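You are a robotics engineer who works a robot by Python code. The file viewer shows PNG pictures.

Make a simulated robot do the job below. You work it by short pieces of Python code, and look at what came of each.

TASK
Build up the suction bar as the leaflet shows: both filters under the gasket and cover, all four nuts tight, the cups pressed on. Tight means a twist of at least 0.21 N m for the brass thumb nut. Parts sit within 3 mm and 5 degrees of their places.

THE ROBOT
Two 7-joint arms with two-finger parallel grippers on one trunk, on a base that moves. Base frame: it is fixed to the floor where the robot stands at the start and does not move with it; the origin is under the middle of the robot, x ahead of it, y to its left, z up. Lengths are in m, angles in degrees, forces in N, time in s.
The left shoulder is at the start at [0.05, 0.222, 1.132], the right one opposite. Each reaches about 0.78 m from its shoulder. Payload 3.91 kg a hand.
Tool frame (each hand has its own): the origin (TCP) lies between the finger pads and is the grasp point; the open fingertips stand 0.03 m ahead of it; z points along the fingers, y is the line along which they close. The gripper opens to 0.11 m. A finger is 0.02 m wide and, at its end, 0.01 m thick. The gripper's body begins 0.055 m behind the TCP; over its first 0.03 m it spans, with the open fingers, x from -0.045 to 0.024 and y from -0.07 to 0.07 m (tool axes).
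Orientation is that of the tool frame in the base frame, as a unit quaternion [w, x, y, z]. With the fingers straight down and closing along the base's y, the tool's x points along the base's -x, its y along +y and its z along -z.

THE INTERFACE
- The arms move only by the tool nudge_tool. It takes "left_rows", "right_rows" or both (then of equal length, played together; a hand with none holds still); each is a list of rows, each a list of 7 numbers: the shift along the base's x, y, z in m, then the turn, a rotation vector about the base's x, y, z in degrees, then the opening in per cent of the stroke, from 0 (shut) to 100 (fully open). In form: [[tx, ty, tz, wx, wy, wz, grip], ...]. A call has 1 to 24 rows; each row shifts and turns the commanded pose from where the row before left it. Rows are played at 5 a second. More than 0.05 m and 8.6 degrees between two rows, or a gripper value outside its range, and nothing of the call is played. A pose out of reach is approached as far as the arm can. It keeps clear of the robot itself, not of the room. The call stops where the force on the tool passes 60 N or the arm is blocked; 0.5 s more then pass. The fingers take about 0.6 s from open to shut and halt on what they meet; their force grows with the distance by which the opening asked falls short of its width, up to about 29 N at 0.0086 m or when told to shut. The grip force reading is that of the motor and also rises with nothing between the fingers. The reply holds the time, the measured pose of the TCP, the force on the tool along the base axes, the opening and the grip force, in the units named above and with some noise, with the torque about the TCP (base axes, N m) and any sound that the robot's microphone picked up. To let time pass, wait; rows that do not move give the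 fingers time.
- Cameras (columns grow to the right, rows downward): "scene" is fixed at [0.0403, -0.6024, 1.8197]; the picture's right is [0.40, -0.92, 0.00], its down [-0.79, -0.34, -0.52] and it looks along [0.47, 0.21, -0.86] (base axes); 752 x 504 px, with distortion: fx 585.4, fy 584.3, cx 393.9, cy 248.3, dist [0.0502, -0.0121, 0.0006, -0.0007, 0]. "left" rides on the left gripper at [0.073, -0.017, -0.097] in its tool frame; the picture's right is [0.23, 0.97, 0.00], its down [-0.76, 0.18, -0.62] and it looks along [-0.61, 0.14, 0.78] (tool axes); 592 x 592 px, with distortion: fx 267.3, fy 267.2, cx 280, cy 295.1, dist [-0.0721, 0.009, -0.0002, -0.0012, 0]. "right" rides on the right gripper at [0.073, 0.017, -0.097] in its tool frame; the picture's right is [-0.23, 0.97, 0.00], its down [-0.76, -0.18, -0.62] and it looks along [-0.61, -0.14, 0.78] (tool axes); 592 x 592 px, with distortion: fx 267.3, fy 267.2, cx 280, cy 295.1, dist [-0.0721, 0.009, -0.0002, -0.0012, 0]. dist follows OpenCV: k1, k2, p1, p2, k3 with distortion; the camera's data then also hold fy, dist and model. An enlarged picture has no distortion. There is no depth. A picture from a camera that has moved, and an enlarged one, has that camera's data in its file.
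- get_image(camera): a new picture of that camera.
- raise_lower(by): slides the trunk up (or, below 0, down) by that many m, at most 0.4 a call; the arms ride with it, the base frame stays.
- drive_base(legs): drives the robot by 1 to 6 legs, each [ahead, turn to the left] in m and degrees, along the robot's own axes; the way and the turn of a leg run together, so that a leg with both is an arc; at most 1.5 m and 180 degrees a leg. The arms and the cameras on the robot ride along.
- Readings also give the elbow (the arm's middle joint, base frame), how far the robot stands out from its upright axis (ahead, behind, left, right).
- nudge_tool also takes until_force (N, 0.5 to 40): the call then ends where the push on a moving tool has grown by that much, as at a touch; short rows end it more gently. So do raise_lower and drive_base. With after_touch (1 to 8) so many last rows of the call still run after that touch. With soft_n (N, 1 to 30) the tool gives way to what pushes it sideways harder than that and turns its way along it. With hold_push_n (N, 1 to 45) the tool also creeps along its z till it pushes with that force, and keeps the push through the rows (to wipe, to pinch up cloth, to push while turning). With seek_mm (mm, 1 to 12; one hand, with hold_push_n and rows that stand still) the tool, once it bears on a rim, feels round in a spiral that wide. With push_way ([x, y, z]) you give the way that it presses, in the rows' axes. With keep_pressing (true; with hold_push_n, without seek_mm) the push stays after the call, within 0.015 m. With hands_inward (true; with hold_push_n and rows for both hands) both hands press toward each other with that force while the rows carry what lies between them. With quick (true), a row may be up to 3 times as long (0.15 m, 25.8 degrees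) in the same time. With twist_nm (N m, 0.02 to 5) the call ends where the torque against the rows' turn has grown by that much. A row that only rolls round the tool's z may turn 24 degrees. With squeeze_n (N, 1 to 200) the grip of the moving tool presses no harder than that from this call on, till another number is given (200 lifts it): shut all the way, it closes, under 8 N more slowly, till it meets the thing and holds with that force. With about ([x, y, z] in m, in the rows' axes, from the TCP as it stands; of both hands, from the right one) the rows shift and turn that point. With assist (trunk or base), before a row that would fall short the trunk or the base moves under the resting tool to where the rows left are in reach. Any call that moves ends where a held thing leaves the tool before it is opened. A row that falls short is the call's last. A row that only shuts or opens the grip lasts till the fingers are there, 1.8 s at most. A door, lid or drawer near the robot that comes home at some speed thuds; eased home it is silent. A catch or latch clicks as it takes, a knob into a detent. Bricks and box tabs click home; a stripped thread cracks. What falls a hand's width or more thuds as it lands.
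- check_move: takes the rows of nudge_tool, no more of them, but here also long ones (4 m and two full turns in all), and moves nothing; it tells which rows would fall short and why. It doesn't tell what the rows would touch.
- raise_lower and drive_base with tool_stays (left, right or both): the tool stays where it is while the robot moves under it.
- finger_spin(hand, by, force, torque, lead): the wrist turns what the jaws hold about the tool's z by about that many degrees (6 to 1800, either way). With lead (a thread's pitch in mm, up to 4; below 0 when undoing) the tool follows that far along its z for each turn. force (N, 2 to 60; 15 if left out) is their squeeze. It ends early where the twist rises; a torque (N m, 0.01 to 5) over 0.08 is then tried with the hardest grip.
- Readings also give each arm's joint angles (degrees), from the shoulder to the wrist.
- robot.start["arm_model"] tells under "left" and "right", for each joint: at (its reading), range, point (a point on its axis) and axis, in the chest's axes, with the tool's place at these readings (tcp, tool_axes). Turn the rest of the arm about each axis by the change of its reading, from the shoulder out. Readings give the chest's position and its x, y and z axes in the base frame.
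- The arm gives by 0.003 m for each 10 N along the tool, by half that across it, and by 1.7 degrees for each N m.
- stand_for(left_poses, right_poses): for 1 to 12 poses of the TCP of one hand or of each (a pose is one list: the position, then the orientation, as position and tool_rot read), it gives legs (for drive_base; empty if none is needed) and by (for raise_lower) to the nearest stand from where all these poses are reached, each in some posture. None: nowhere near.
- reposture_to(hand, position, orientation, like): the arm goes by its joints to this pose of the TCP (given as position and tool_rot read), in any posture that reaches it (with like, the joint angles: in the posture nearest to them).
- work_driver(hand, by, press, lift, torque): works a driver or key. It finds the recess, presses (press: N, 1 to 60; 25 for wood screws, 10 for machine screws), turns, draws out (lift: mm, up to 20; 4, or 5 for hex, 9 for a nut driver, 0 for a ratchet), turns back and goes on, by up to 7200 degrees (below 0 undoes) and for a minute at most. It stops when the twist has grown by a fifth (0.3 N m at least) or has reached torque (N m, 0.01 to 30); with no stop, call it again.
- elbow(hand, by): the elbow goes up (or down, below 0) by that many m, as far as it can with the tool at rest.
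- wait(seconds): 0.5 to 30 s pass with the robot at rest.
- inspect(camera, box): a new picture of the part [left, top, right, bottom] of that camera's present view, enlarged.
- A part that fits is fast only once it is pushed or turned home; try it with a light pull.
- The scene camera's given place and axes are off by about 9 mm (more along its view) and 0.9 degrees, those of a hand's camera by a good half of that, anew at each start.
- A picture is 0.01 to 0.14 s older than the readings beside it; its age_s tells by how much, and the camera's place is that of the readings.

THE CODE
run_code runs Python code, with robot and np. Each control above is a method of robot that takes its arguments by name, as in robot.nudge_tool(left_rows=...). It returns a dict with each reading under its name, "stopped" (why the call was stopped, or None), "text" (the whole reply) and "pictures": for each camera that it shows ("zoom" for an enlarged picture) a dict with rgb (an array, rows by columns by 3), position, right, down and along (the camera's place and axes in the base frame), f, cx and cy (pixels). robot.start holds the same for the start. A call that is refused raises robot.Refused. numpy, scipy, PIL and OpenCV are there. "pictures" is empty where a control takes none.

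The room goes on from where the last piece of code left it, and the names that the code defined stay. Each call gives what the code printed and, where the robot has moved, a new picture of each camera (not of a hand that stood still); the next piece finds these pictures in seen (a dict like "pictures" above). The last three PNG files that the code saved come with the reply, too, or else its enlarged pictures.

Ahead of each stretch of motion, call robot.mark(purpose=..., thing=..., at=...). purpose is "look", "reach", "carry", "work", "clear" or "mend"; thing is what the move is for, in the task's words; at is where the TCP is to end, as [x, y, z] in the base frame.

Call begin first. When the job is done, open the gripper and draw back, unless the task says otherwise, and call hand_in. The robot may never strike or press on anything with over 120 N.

Request:
begin()

```text
The code runs in /workdir/runs/start0.
t: 0.0
left_position: [0.4014, -0.0432, 1.1168]
left_tool_rot: [0.0, 0.0, 1.0, 0.0]
left_contact_force: [0.4, 0.0, 0.0]
left_ft_torque: [0.0, -0.01, -0.04]
left_grip_width: 0.11
left_gripper_force: 0.0
left_joint angles: [102.5, 3.1, -71.8, 80.3, 99.9, -110.3, 81.0]
left_elbow: [0.3407, 0.2206, 1.203]
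right_position: [0.2546, -0.312, 1.203]
right_tool_rot: [-0.001, 0.0, 1.0, 0.001]
right_contact_force: [-0.5, -0.6, -0.4]
right_ft_torque: [0.0, 0.01, -0.02]
right_grip_width: 0.11
right_gripper_force: 0.1
right_joint angles: [8.0, 118.4, 33.6, 116.0, -43.2, 109.3, -138.8]
right_elbow: [0.0458, -0.4784, 1.2821]
trunk travel left (down, up): [-0.374, 0.109]
robot x, y, heading: [0.0005, 0.0037, 0.3]
stands out: [0.446, 0.293, 0.293, 0.552]
chest position: [-0.0, 0.0005, 1.1325]
chest axes: [[1.0, 0.0, 0.0], [0.0, 1.0, 0.0], [0.0, 0.0, 1.0]]
at 0 s; pictures: scene, right, left
```

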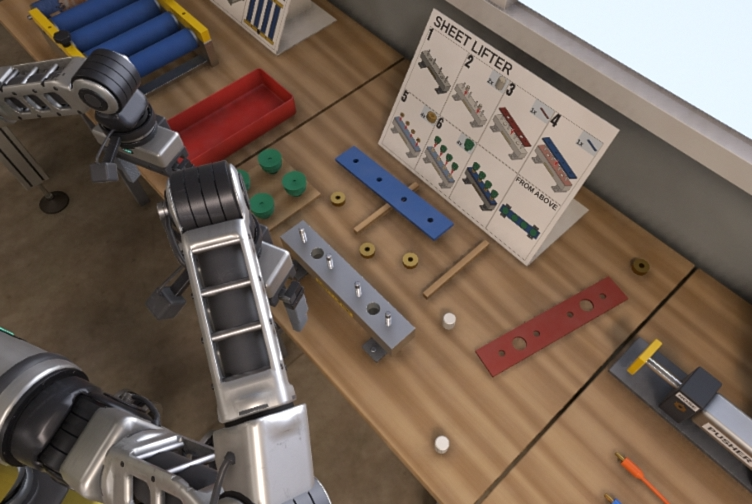

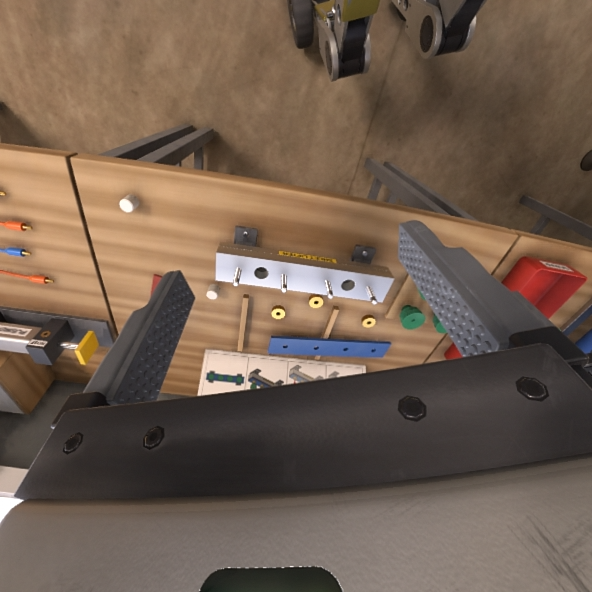

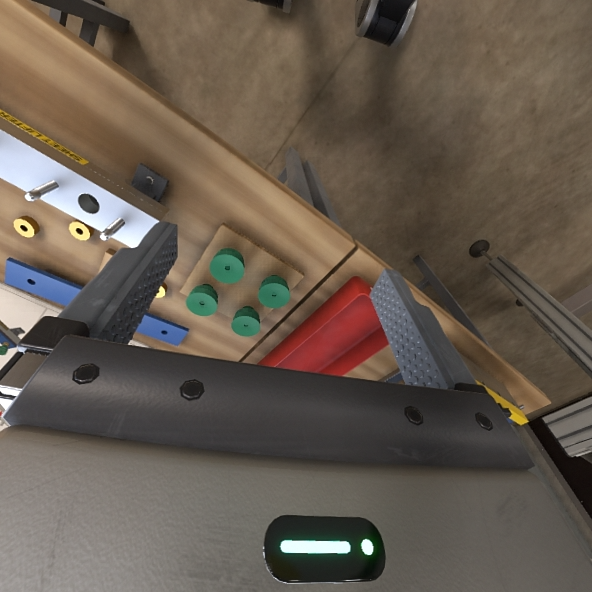

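```python
from PIL import Image
import cv2
print(robot.start.keys())
for k,v in robot.start.items():
    if k not in('pictures','text'): print(k,v)
for c,p in robot.start['pictures'].items():
    print(c,{k:v for k,v in p.items() if k!='rgb'})
r=robot.inspect(camera='scene',box=[370,0,630,270])
print(r['text'])
z=r['pictures']['zoom'];print({k:v for k,v in z.items() if k!='rgb'}, z['rgb'].shape)
```

```text
dict_keys(['stopped', 'text', 't', 'left_position', 'left_tool_rot', 'left_contact_force', 'left_ft_torque', 'left_grip_width', 'left_gripper_force', 'left_joint angles', 'left_elbow', 'right_position', 'right_tool_rot', 'right_contact_force', 'right_ft_torque', 'right_grip_width', 'right_gripper_force', 'right_joint angles', 'right_elbow', 'trunk travel left (down, up)', 'robot x, y, heading', 'stands out', 'chest position', 'chest axes', 'pictures', 'arm_model'])
stopped None
t 0.0
left_position [0.4014, -0.0432, 1.1168]
left_tool_rot [0.0, 0.0, 1.0, 0.0]
left_contact_force [0.4, 0.0, 0.0]
left_ft_torque [0.0, -0.01, -0.04]
left_grip_width 0.11
left_gripper_force 0.0
left_joint angles [102.5, 3.1, -71.8, 80.3, 99.9, -110.3, 81.0]
left_elbow [0.3407, 0.2206, 1.203]
right_position [0.2546, -0.312, 1.203]
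right_tool_rot [-0.001, 0.0, 1.0, 0.001]
right_contact_force [-0.5, -0.6, -0.4]
right_ft_torque [0.0, 0.01, -0.02]
right_grip_width 0.11
right_gripper_force 0.1
right_joint angles [8.0, 118.4, 33.6, 116.0, -43.2, 109.3, -138.8]
right_elbow [0.0458, -0.4784, 1.2821]
trunk travel left (down, up) [-0.374, 0.109]
robot x, y, heading [0.0005, 0.0037, 0.3]
stands out [0.446, 0.293, 0.293, 0.552]
chest position [-0.0, 0.0005, 1.1325]
chest axes [[1.0, 0.0, 0.0], [0.0, 1.0, 0.0], [0.0, 0.0, 1.0]]
arm_model {'left': {'at': [102.54, 3.15, -71.83, 80.34, 99.88, -110.33, 81.02], 'range': [[-66.0, 170.0], [-23.0, 147.0], [-147.0, 147.0], [2.0, 144.0], [-164.0, 164.0], [-115.0, 115.0], [-172.0, 172.0]], 'point': [[0.05, 0.1578, 0.0], [0.05, 0.2222, 0.0], [0.137, 0.2271, 0.0193], [0.3397, 0.2196, 0.0708], [0.3726, 0.1385, 0.1061], [0.4013, -0.0428, 0.1741], [0.4013, -0.0428, 0.1191]], 'axis': [[0.0, -1.0, 0.0], [-0.2171, 0.0, 0.9762], [-0.9747, -0.0549, -0.2167], [0.2229, -0.3114, -0.9238], [-0.147, 0.926, -0.3476], [-0.9876, -0.1567, 0.0002], [0.0002, 0.0002, 1.0]], 'slides': [False, False, False, False, False, False, False], 'tcp': [0.4013, -0.0429, -0.0159], 'tool_axes': [[-1.0, -0.0007, 0.0002], [-0.0007, 1.0, -0.0002], [-0.0002, -0.0002, -1.0]]}, 'right': {'at': [7.99, 118.44, 33.62, 115.99, -43.22, 109.29, -138.77], 'range': [[-66.0, 170.0], [-23.0, 147.0], [-147.0, 147.0], [2.0, 144.0], [-164.0, 164.0], [-115.0, 115.0], [-172.0, 172.0]], 'point': [[0.05, -0.1578, 0.0], [0.05, -0.2222, 0.0], [0.0441, -0.3007, 0.0421], [0.0454, -0.4786, 0.1523], [0.1163, -0.4348, 0.1965], [0.2552, -0.3129, 0.2613], [0.2551, -0.3128, 0.2063]], 'axis': [[0.0, -1.0, 0.0], [-0.9903, 0.0, -0.1391], [-0.0662, -0.8793, 0.4717], [-0.6501, 0.3966, 0.6481], [0.7094, 0.6223, 0.3308], [-0.6601, 0.7511, 0.0026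], [-0.0015, 0.0022, -1.0]], 'slides': [False, False, False, False, False, False, False], 'tcp': [0.2549, -0.3125, 0.0713], 'tool_axes': [[-1.0, -0.0015, 0.0015], [-0.0015, 1.0, 0.0022], [-0.0015, 0.0022, -1.0]]}}
scene {'position': array([ 0.0403, -0.6024,  1.8197]), 'right': array([ 0.4   , -0.9165,  0.    ]), 'down': array([-0.7853, -0.3427, -0.5155]), 'along': array([ 0.4725,  0.2062, -0.8569]), 'f': 585.4, 'cx': 393.9, 'cy': 248.3, 'fy': 584.3, 'dist': array([ 0.0502, -0.0121,  0.0006, -0.0007,  0.    ]), 'model': 'radial', 'age_s': 0.094}
right {'position': array([ 0.1806, -0.2959,  1.3002]), 'right': array([0.2266, 0.974 , 0.0023]), 'down': array([ 0.7628, -0.1788,  0.6214]), 'along': array([ 0.6057, -0.1391, -0.7835]), 'f': 267.3, 'cx': 280.0, 'cy': 295.1, 'fy': 267.2, 'dist': array([-0.0721,  0.009 , -0.0002, -0.0012,  0.    ]), 'model': 'radial', 'age_s': 0.099}
left {'position': array([ 0.3285, -0.0605,  1.2139]), 'right': array([-2.276e-01,  9.738e-01, -3.000e-04]), 'down': array([0.7615, 0.1782, 0.6231]), 'along': array([ 0.6069,  0.1416, -0.7821]), 'f': 267.3, 'cx': 280.0, 'cy': 295.1, 'fy': 267.2, 'dist': array([-0.0721,  0.009 , -0.0002, -0.0012,  0.    ]), 'model': 'radial', 'age_s': 0.087}
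1.87 times; it has an f, cx and cy of its own
{'position': array([ 0.0403, -0.6024,  1.8197]), 'right': array([ 0.4   , -0.9165,  0.    ]), 'down': array([-0.7853, -0.3427, -0.5155]), 'along': array([ 0.4725,  0.2062, -0.8569]), 'f': 1097.6, 'cx': 178.5, 'cy': 462.6, 'age_s': 0.094} (503, 752, 3)
at 0 s; pictures: 002_zoom.png
```

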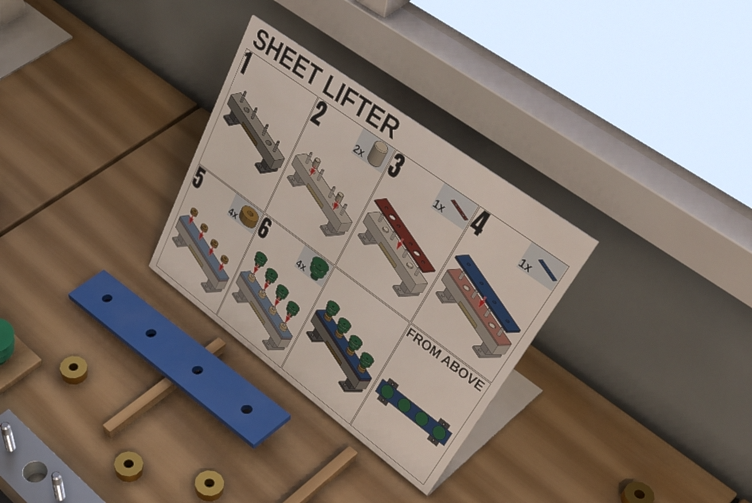

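```python
Z={}
def zoom(cam,box,name=None):
    r=robot.inspect(camera=cam,box=box)
    z=r['pictures']['zoom']
    if name: Z[name]=z
    return z
def save(imgs,fn,ncol=2):
    imgs=[i['rgb'] if isinstance(i,dict) else i for i in imgs]
    h=max(i.shape[0] for i in imgs);w=max(i.shape[1] for i in imgs)
    n=len(imgs);ncol=min(n,ncol);nr=(n+ncol-1)//ncol
    o=np.zeros((h*nr,w*ncol,3),np.uint8)
    for k,i in enumerate(imgs):
        o[(k//ncol)*h:(k//ncol)*h+i.shape[0],(k%ncol)*w:(k%ncol)*w+i.shape[1]]=i
    Image.fromarray(o).save(fn)
a=[zoom('scene',b) for b in ([405,30,531,114],[470,85,596,169],[380,90,506,174],[440,160,566,244])]
save(a,'leaf.png')
```

```text
at 0 s; pictures: leaf.png
```

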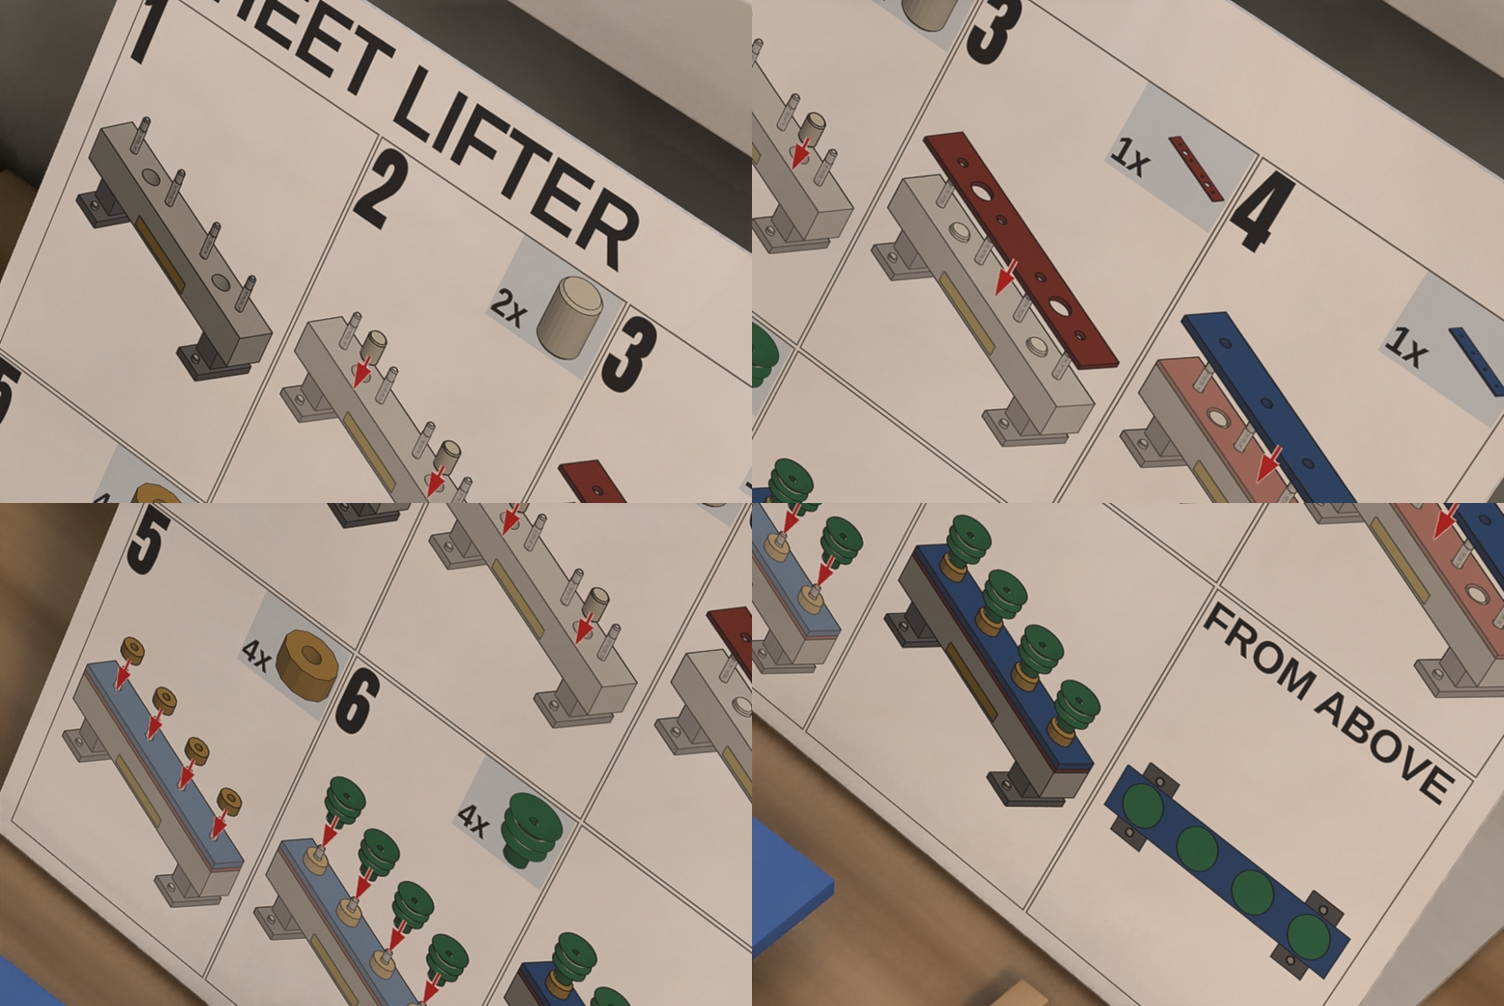

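```python
a=[zoom('scene',b,n) for n,b in (('barL',[260,200,386,284]),('barR',[330,280,456,364]),('cups',[215,140,341,224]),('cover',[325,140,475,240]))]
save(a,'p1.png')
a=[zoom('scene',b,n) for n,b in (('gask',[470,265,650,385]),('nuts',[345,220,495,320]),('nut4',[577,225,703,309]),('fil2',[380,400,506,484]))]
save(a,'p2.png')
```

```text
at 0 s; pictures: p1.png, p2.png
```

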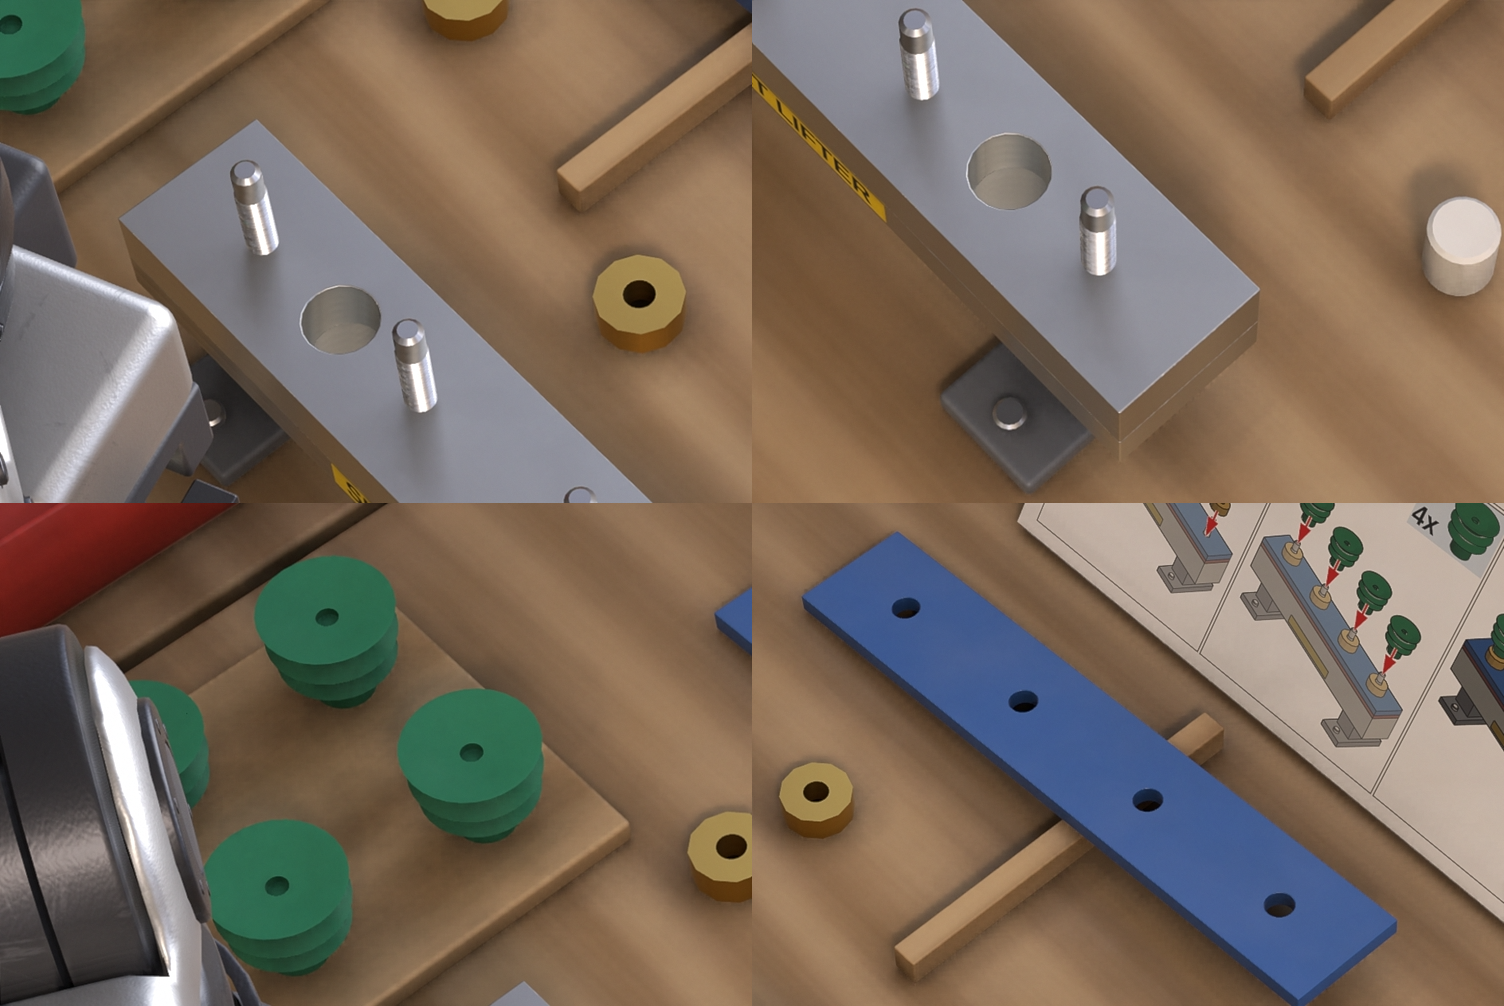

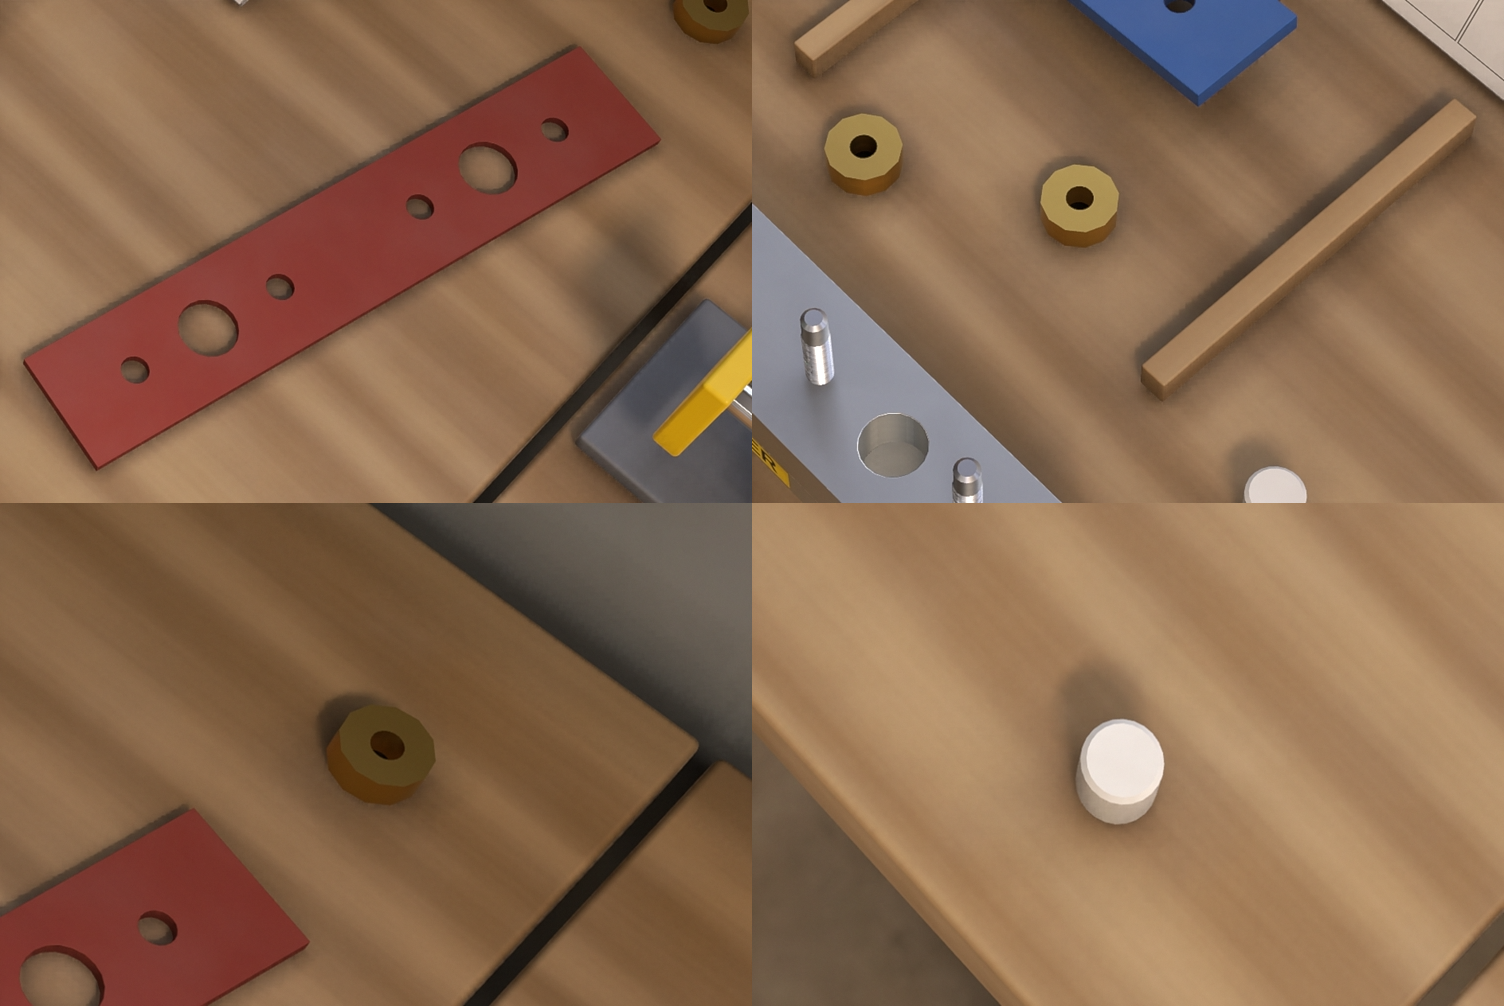

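```python
a=[zoom('right',b,n) for n,b in (('r1',[200,220,300,320]),('r2',[300,235,400,335]),('r3',[255,285,405,435]),('r4',[80,160,180,260]))]
save(a,'p1.png')
a=[zoom('left',b,n) for n,b in (('l1',[0,140,140,280]),('l2',[170,210,310,350]),('l3',[0,200,200,400]))]
save(a,'p2.png')
for k,z in Z.items(): print(k,z['rgb'].shape,z['f'],z['cx'],z['cy'],z['position'],z['along'])
```

```text
barL (503, 752, 3) 3500.9 798.7 289.5 [ 0.0403 -0.6024  1.8197] [ 0.4725  0.2062 -0.8569]
barR (503, 752, 3) 3497.5 381.1 -188.7 [ 0.0403 -0.6024  1.8197] [ 0.4725  0.2062 -0.8569]
cups (503, 752, 3) 3507.8 1067.3 648.7 [ 0.0403 -0.6024  1.8197] [ 0.4725  0.2062 -0.8569]
cover (503, 752, 3) 2937.3 345.1 544.3 [ 0.0403 -0.6024  1.8197] [ 0.4725  0.2062 -0.8569]
gask (503, 752, 3) 2457.1 -316.5 -69.5 [ 0.0403 -0.6024  1.8197] [ 0.4725  0.2062 -0.8569]
nuts (503, 752, 3) 2938.9 245.1 142.7 [ 0.0403 -0.6024  1.8197] [ 0.4725  0.2062 -0.8569]
nut4 (503, 752, 3) 3518.1 -1090.0 139.7 [ 0.0403 -0.6024  1.8197] [ 0.4725  0.2062 -0.8569]
fil2 (503, 752, 3) 3511.3 82.7 -904.0 [ 0.0403 -0.6024  1.8197] [ 0.4725  0.2062 -0.8569]
r1 (592, 592, 3) 1566.0 473.6 445.1 [ 0.1806 -0.2959  1.3002] [ 0.6057 -0.1391 -0.7835]
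r2 (592, 592, 3) 1546.0 -116.1 355.6 [ 0.1806 -0.2959  1.3002] [ 0.6057 -0.1391 -0.7835]
r3 (592, 592, 3) 1017.1 97.0 38.8 [ 0.1806 -0.2959  1.3002] [ 0.6057 -0.1391 -0.7835]
r4 (592, 592, 3) 1429.8 1131.9 773.7 [ 0.1806 -0.2959  1.3002] [ 0.6057 -0.1391 -0.7835]
l1 (592, 592, 3) 951.5 1099.4 628.3 [ 0.3285 -0.0605  1.2139] [ 0.6069  0.1416 -0.7821]
l2 (592, 592, 3) 1110.9 465.7 360.2 [ 0.3285 -0.0605  1.2139] [ 0.6069  0.1416 -0.7821]
l3 (592, 592, 3) 703.4 803.4 281.3 [ 0.3285 -0.0605  1.2139] [ 0.6069  0.1416 -0.7821]
at 0 s; pictures: p1.png, p2.png
```

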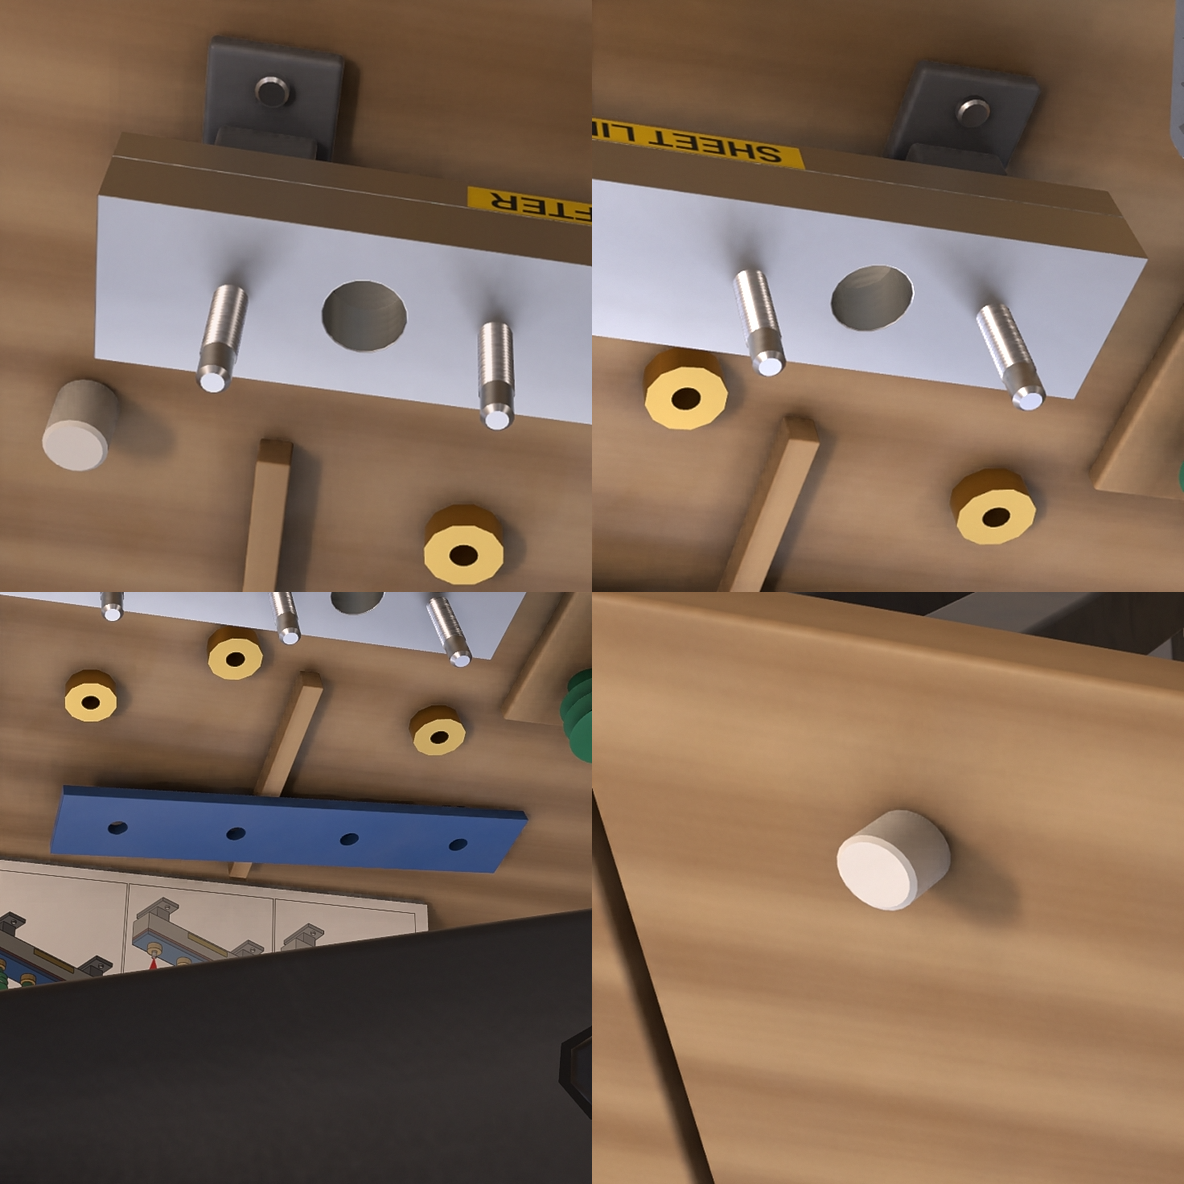

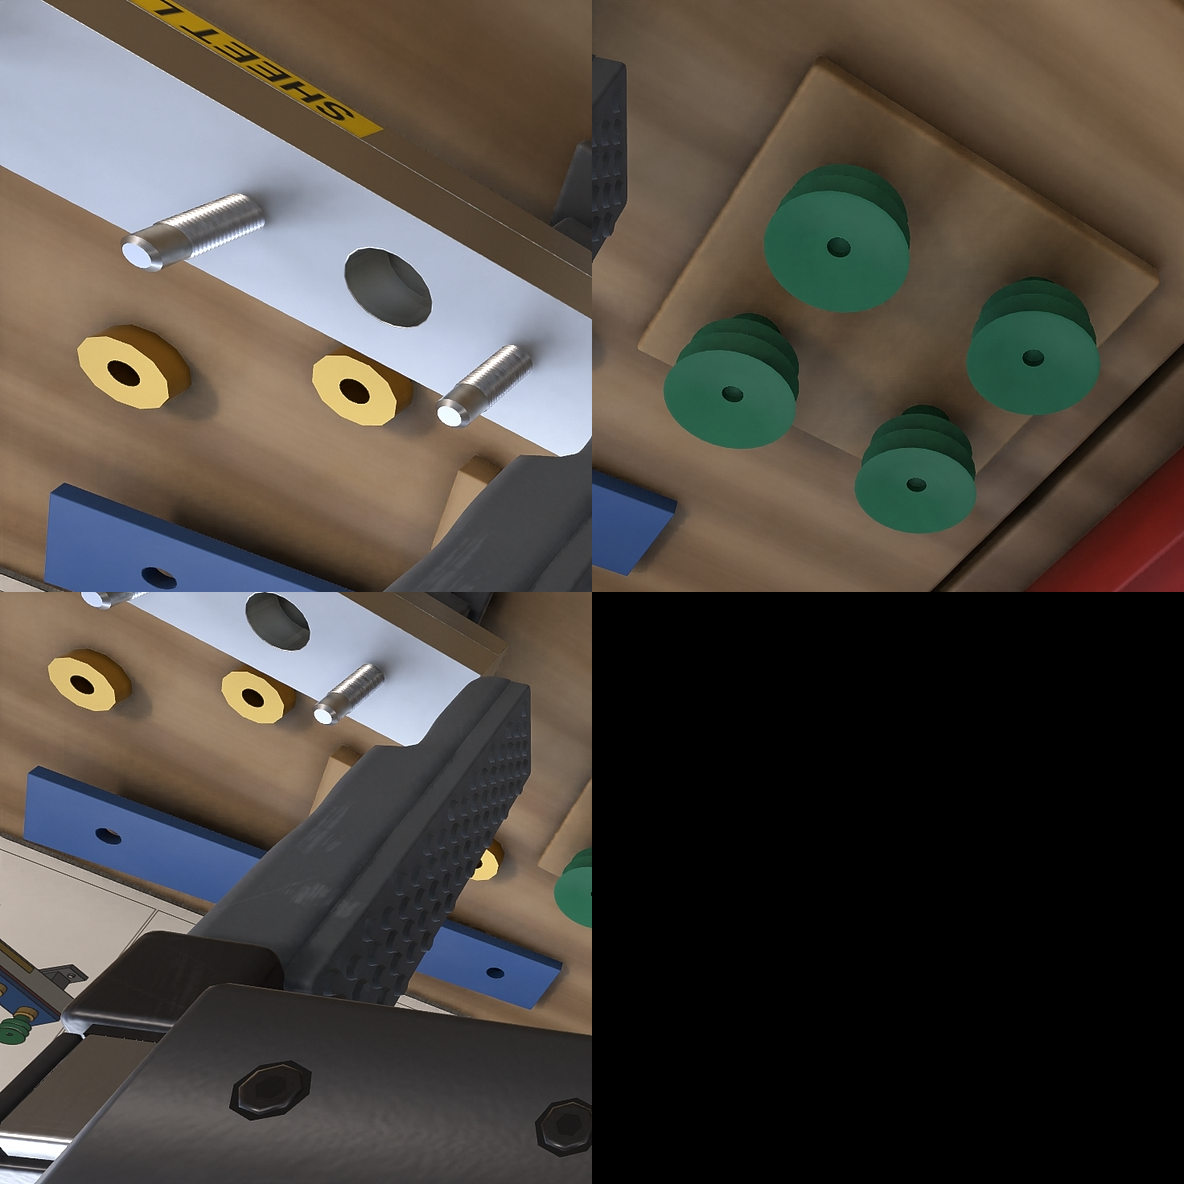

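```python
from scipy.spatial.transform import Rotation as Rot
from scipy.optimize import least_squares
np.set_printoptions(precision=4,suppress=True,linewidth=150)
def q2R(q): return Rot.from_quat([q[1],q[2],q[3],q[0]])
CAM={}
for n in ('barL','barR','cups','cover','gask','nuts','nut4','fil2'): CAM[n]='scene'
for n in ('r1','r2','r3','r4'): CAM[n]='right'
for n in ('l1','l2','l3'): CAM[n]='left'
OBS={
'barL':dict(S1=(246,169),S2=(408,328),H1=(341,319.5),cFL=(257,120),cNL=(119,219),nB=(639,293.5)),
'barR':dict(S3=(163,19),S4=(346,197),H2=(257.5,171.5),cFR=(507,291),cNR=(368,414),F1=(711,229)),
'cups':dict(uFL=(327,114),uFR=(471,249),uNR=(277,382)),
'cover':dict(C1=(153,104),C2=(271,198),C3=(396,297),C4=(527,402),nA=(64,288),kFL=(145,29),kNL=(51,92),kFR=(644,417),kNR=(548,496)),
'nuts':dict(nB=(111,146),nC=(327.5,197.5)),
'fil2':dict(F2=(370,257)),
'r1':dict(S4=(212,382),S3=(497,420),H2=(364,316),cNR=(99,195),cFR=(95,357),F1=(75,447),nC=(463,555)),
'r2':dict(S2=(177,366),S1=(438,401),H1=(280.5,297.5),cNL=(555,259),cFL=(481,399),nB=(94,398),nA=(404,517)),
'r3':dict(C4=(117,236),C3=(236,241),C2=(349,247),C1=(458,252),kNR=(62,202),kFR=(51,260),kNL=(528,227),kFL=(495,281)),
'r4':dict(F2=(284,281)),
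'l1':dict(S2=(137,254),S1=(450,415),H1=(388,287),nC=(123,373),nB=(354,391)),
'l2':dict(uNR=(246.5,247),uFR=(140.5,394),uFL=(324.5,484.5)),
}
CAL={c:np.zeros(6) for c in ('scene','left','right')}
def campose(z,cam,cal=None):
    cal=CAL[cam] if cal is None else cal
    R=np.array([z['right'],z['down'],z['along']]).T
    U,_,Vt=np.linalg.svd(R);R=U@Vt
    return np.array(z['position'])+R@cal[:3], R@Rot.from_rotvec(cal[3:]).as_matrix()
def proj(z,cam,P,cal=None):
    p,R=campose(z,cam,cal); c=(np.asarray(P)-p)@R
    return np.stack([z['f']*c[...,0]/c[...,2]+z['cx'],z['f']*c[...,1]/c[...,2]+z['cy']],-1)
def ray(z,cam,uv):
    p,R=campose(z,cam); d=R@np.array([(uv[0]-z['cx'])/z['f'],(uv[1]-z['cy'])/z['f'],1]);return p,d/np.linalg.norm(d)
def onz(n,uv,h):
    p,d=ray(Z[n],CAM[n],uv);return p+d*(h-p[2])/d[2]
def tri(rays):
    A=np.zeros((3,3));b=np.zeros(3)
    for p,d in rays:
        M=np.eye(3)-np.outer(d,d);A+=M;b+=M@p
    return np.linalg.solve(A,b)
PT={}
def bundle(show=True,extra=None):
    names={}
    for n,o in OBS.items():
        for k in o: names.setdefault(k,[]).append(n)
    names={k:v for k,v in names.items() if len({tuple(np.round(Z[n]['position'],2)) for n in v})>1}
    ks=list(names);cams=list(CAL)
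    x0=np.concatenate([CAL[c] for c in cams]+[tri([ray(Z[n],CAM[n],OBS[n][k]) for n in names[k]]) for k in ks])
    def res(x):
        cal={c:x[6*i:6*i+6] for i,c in enumerate(cams)};P={k:x[18+3*i:21+3*i] for i,k in enumerate(ks)}
        r=[]
        for n,o in OBS.items():
            kk=[k for k in o if k in P]
            if not kk: continue
            s=max(1.0,Z[n]['f']*0.0006)
            r.append(((proj(Z[n],CAM[n],np.array([P[k] for k in kk]),cal[CAM[n]])-np.array([o[k] for k in kk]))/s).ravel())
        for c in cams:
            s=1 if c=='scene' else .55
            r.append(cal[c]/(s*np.array([.005,.005,.008,.009,.009,.009])))
        if extra: r.append(np.array(extra(P)))
        return np.concatenate(r)
    s=least_squares(res,x0,x_scale=1e-3)
    sd=np.sqrt(np.diag(np.linalg.inv(s.jac.T@s.jac)))
    for i,c in enumerate(cams): CAL[c]=s.x[6*i:6*i+6]
    for i,k in enumerate(ks): PT[k]=s.x[18+3*i:21+3*i]
    print('rms',np.sqrt(np.mean(s.fun**2)),'max',np.abs(s.fun).max())
    if show:
        for i,c in enumerate(cams): print(c,CAL[c][:3]*1e3,np.degrees(CAL[c][3:]),'sd',sd[6*i:6*i+3]*1e3)
        for i,k in enumerate(ks): print(k,PT[k],np.round(sd[18+3*i:21+3*i]*1e3,1))
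    return s
s=bundle()
```

```text
rms 0.32292507428697226 max 1.2789283008284502
scene [-5.4861 -2.572  -3.4118] [ 0.4734 -0.6595 -0.2973] sd [3.8306 3.5147 6.6559]
left [ 0.8505  0.4533 -1.8994] [ 0.0152 -0.0596 -0.0661] sd [2.3891 2.1281 3.4875]
right [-2.324  -0.1379  4.9605] [ 0.123  -0.0675  0.1639] sd [2.1108 2.0003 3.0203]
S1 [ 0.4866 -0.2116  0.9681] [3.7 2.3 4.5]
S2 [ 0.4572 -0.2805  0.9683] [3.5 2.4 4.4]
H1 [ 0.4713 -0.2458  0.9291] [3.6 2.4 4.8]
cFL [ 0.5242 -0.1884  0.9299] [4.5 2.6 5.4]
cNL [ 0.4751 -0.1678  0.9298] [4.3 2.6 5.7]
nB [ 0.5469 -0.3057  0.8705] [4.4 2.7 5.5]
S3 [ 0.4284 -0.3493  0.9685] [3.4 2.6 4.5]
S4 [ 0.3993 -0.4182  0.9685] [3.2 3.  4.5]
H2 [ 0.4135 -0.3836  0.9289] [3.4 2.8 4.9]
cFR [ 0.409  -0.4621  0.9291] [3.4 3.3 4.9]
cNR [ 0.3605 -0.4418  0.9282] [3.1 3.1 4.9]
F1 [ 0.4697 -0.5024  0.8842] [3.9 3.8 5.3]
uFL [ 0.6417 -0.0438  0.9053] [6.  3.1 6.2]
uFR [ 0.6114 -0.1165  0.9048] [5.3 2.7 5.7]
uNR [ 0.5388 -0.0856  0.9046] [4.6 2.7 5.9]
C1 [ 0.7339 -0.1895  0.8702] [6.8 3.1 6.5]
C2 [ 0.7041 -0.2579  0.877 ] [6.2 2.9 6.2]
C3 [ 0.6758 -0.3258  0.8821] [5.8 3.  5.9]
C4 [ 0.645  -0.3942  0.8901] [5.4 3.3 5.6]
nA [ 0.6331 -0.199   0.8707] [5.7 2.8 6.3]
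kFL [ 0.7719 -0.1661  0.868 ] [7.2 3.2 6.7]
kNL [ 0.7265 -0.1445  0.8647] [6.9 3.2 6.7]
kFR [ 0.6559 -0.438   0.8913] [5.5 3.6 5.6]
kNR [ 0.6073 -0.4183  0.8916] [5.  3.4 5.5]
nC [ 0.5593 -0.3901  0.8707] [4.5 3.2 5.6]
F2 [ 0.2675 -0.5691  0.8832] [3.  4.1 5.4]
at 0 s; pictures: none, as the robot has not moved
```

```python
for k,uv in dict(g1=(134,369),g2=(280,287),g3=(419,207),g4=(554,129),b1=(208,327),b2=(488,167),c1=(24,360),c2=(97,466),c3=(660,139),c4=(580,45)).items(): print(k,onz('gask',uv,0.862))
print('nD',onz('nut4',(387,242),0.8707))
print('uNL',onz('l2',(441,358),0.905))
def rawpx(cam,P,pic):
    p,R=campose(pic,cam);c=(np.asarray(P)-p)@R
    uv,_=cv2.projectPoints(c.reshape(1,3),np.zeros(3),np.zeros(3),np.array([[pic['f'],0,pic['cx']],[0,pic['fy'],pic['cy']],[0,0,1.]]),np.array(pic['dist'],float))
    return uv.ravel()
def zoomat(cam,P,name=None,half=None,pic=None):
    if pic is None: pic=robot.start['pictures']['scene'] if cam=='scene' else robot.get_image(camera=cam)['pictures'][cam]
    u,v=rawpx(cam,P,pic)
    H,W=pic['rgb'].shape[:2]
    if half is None: half=W/12
    hv=half*H/W
    u=np.clip(u,half,W-half);v=np.clip(v,hv,H-hv)
    z=zoom(cam,[int(round(u-half)),int(round(v-hv)),int(round(u+half)),int(round(v+hv))],name)
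    if name: CAM[name]=cam
    return z
a=[zoomat('scene',PT[k],'s_'+k,half=30) for k in ('F1','nB','uFR','S4')]
save(a,'p1.png')
a=[zoomat('left',PT[k],'l_'+k,half=25,pic=robot.start['pictures']['left']) for k in ('S1','H1','uFL','nC')]
save(a,'p2.png')
for k in Z:
    if k[1]=='_': print(k,Z[k]['f'],proj(Z[k],CAM[k],PT[k[2:]]))
```

```text
g1 [ 0.4552 -0.6067  0.862 ]
g2 [ 0.5149 -0.651   0.862 ]
g3 [ 0.5747 -0.6945  0.862 ]
g4 [ 0.635  -0.7382  0.862 ]
b1 [ 0.4854 -0.6289  0.862 ]
b2 [ 0.6053 -0.7166  0.862 ]
c1 [ 0.4405 -0.5639  0.862 ]
c2 [ 0.4097 -0.6064  0.862 ]
c3 [ 0.6489 -0.7814  0.862 ]
c4 [ 0.681  -0.7387  0.862 ]
nD [ 0.7211 -0.7871  0.8707]
uNL [ 0.5696 -0.0129  0.905 ]
s_F1 7345.3 [378.1068 251.8353]
s_nB 7335.3 [378.8424 251.3216]
s_uFR 7184.2 [377.4457 252.4787]
s_S4 7345.3 [375.9209 252.0663]
l_S1 2823.8 [306.2065 302.1098]
l_H1 2735.7 [298.231  304.4686]
l_uFL 3144.4 [298.5299 294.2989]
l_nC 2546.0 [287.6774 302.2097]
at 0 s; pictures: p1.png, p2.png
```

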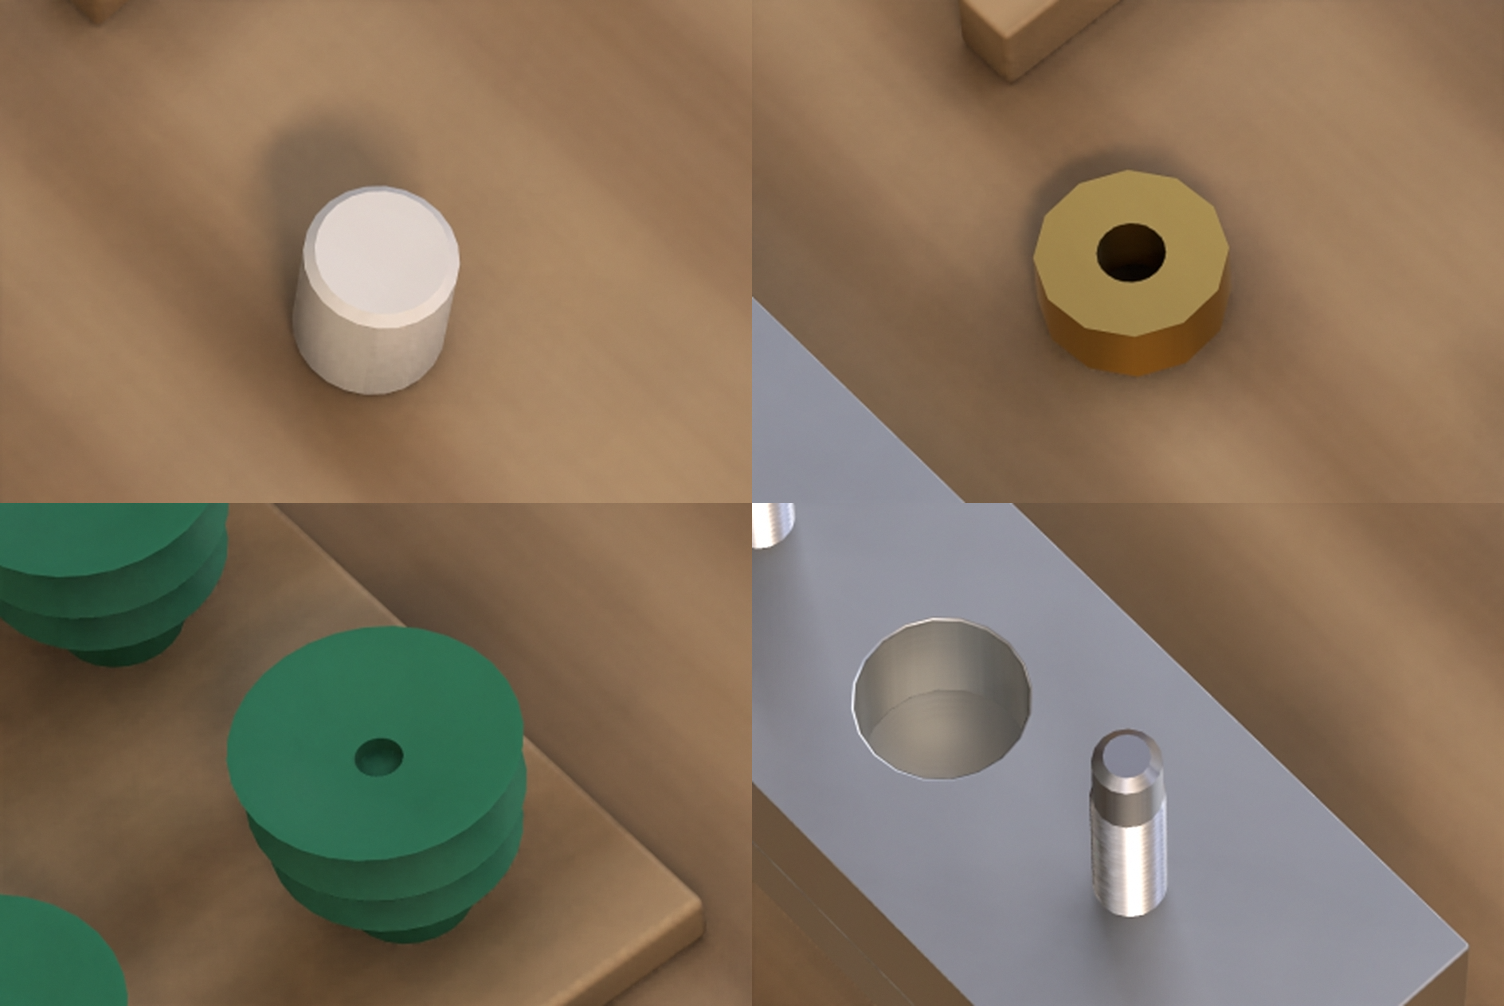

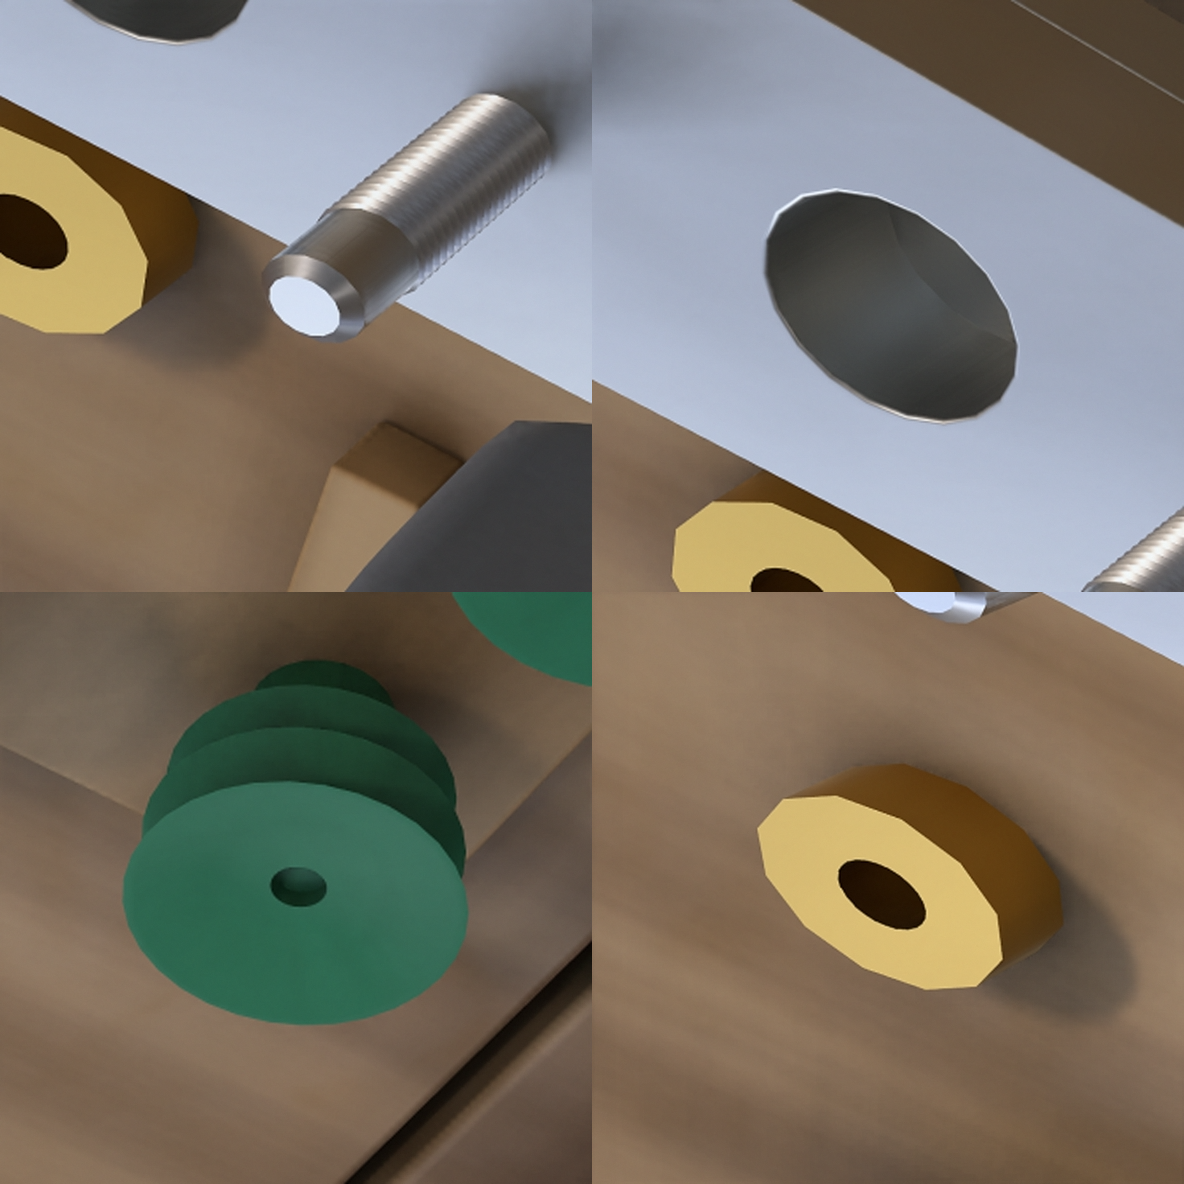

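```python
def rawray(cam,pic,uv):
    K=np.array([[pic['f'],0,pic['cx']],[0,pic['fy'],pic['cy']],[0,0,1.]])
    x=cv2.undistortPointsIter(np.array([[uv]],float),K,np.array(pic['dist'],float),None,None,(3,100,1e-9)).ravel()
    p,R=campose(pic,cam);d=R@np.array([x[0],x[1],1]);return p,d/np.linalg.norm(d)
def rawz(cam,pic,uv,h):
    p,d=rawray(cam,pic,uv);return p+d*(h-p[2])/d[2]
b=PT['S1']-PT['S4'];b[2]=0;b/=np.linalg.norm(b);nn=np.array([b[1],-b[0],0])
def uv_(P): return np.array([P@nn,P@b,P[2]])
SP=robot.start['pictures']
try:
  for nme,c,px,h in (('edge1','right',(72,157),.858),('edge2','right',(515,235),.858),('leg1','right',(205,133),0),('leg2','right',(372,163),0),('leg2l','left',(293,150),0),('wheel','right',(348,70),0.05),('wheel2','right',(450,45),0.05),('wheel3','right',(300,40),.08),('farcorner','scene',(694,266),.858),('leafL','scene',(378,145),.858),('leafR','scene',(528,266),.858),('stick1a','scene',(357,231),.868),('stick1b','scene',(416,185),.868),('stick2a','scene',(426,293),.868),('stick2b','scene',(487,242),.868)):
    P=rawz(c,SP[c],px,h);print(nme,P,uv_(P))
except Exception as e: print(e)
def Rpsi(psi,lean=0): return Rot.from_euler('z',psi,degrees=True)*q2R([0,0,1,0])*Rot.from_euler('y',lean,degrees=True)
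def R2q(R): q=R.as_quat();return [float(q[3]),float(q[0]),float(q[1]),float(q[2])]
def pose(P,psi,lean=0): return [float(x) for x in P]+R2q(Rpsi(psi,lean))
G=np.array([.545,-.6726,.89]);K=np.array([.69,-.292,.90]);D=np.array([.7211,-.7871,.89])
for nme,ps in (('D',[pose(D,-150)]),('G',[pose(G,-36)]),('K',[pose(K,-113)]),('GK..',[pose(G,-36),pose(K,-113),pose([.2675,-.569,.9],-90),pose([.399,-.418,.97],-113),pose([.487,-.21,1.05],-113)])):
    print(nme,robot.stand_for(right_poses=ps)['text'])
```

```text
edge1 [ 0.1808 -0.6269  0.858 ] [ 0.4105 -0.5071  0.858 ]
edge2 [0.4826 0.086  0.858 ] [0.4111 0.267  0.858 ]
leg1 [ 0.2486 -0.6381  0.    ] [ 0.4773 -0.4912  0.    ]
leg2 [0.5336 0.052  0.    ] [0.4714 0.2555 0.    ]
leg2l [0.5139 0.0369 0.    ] [0.4591 0.2339 0.    ]
wheel [ 0.1686 -0.0323  0.05  ] [0.1679 0.0358 0.05  ]
wheel2 [0.1641 0.3423 0.05  ] [0.018  0.3792 0.05  ]
wheel3 [ 0.0479 -0.1914  0.08  ] [ 0.1186 -0.1576  0.08  ]
farcorner [ 0.7684 -0.8778  0.858 ] [ 1.0494 -0.5097  0.858 ]
leafL [ 0.802  -0.2092  0.858 ] [0.8202 0.1194 0.858 ]
leafR [ 0.6429 -0.5965  0.858 ] [ 0.8244 -0.2994  0.858 ]
stick1a [ 0.5773 -0.2689  0.868 ] [ 0.6365 -0.0231  0.868 ]
stick1b [ 0.7278 -0.33    0.868 ] [ 0.7989 -0.0208  0.868 ]
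stick2a [ 0.5065 -0.444   0.868 ] [ 0.6394 -0.2119  0.868 ]
stick2b [ 0.656  -0.5089  0.868 ] [ 0.8023 -0.2136  0.868 ]
D legs: None
by: None
G legs: [[0.0, -45.0], [0.2121, 0.0], [0.0, 45.0]]
by: 0.0
K legs: [[0.15, 0.0], [0.0, 15.0]]
by: 0.0
GK.. legs: [[0.0, -33.7], [0.2704, 0.0], [0.0, 33.7]]
by: -0.2
at 0 s; pictures: scene
```

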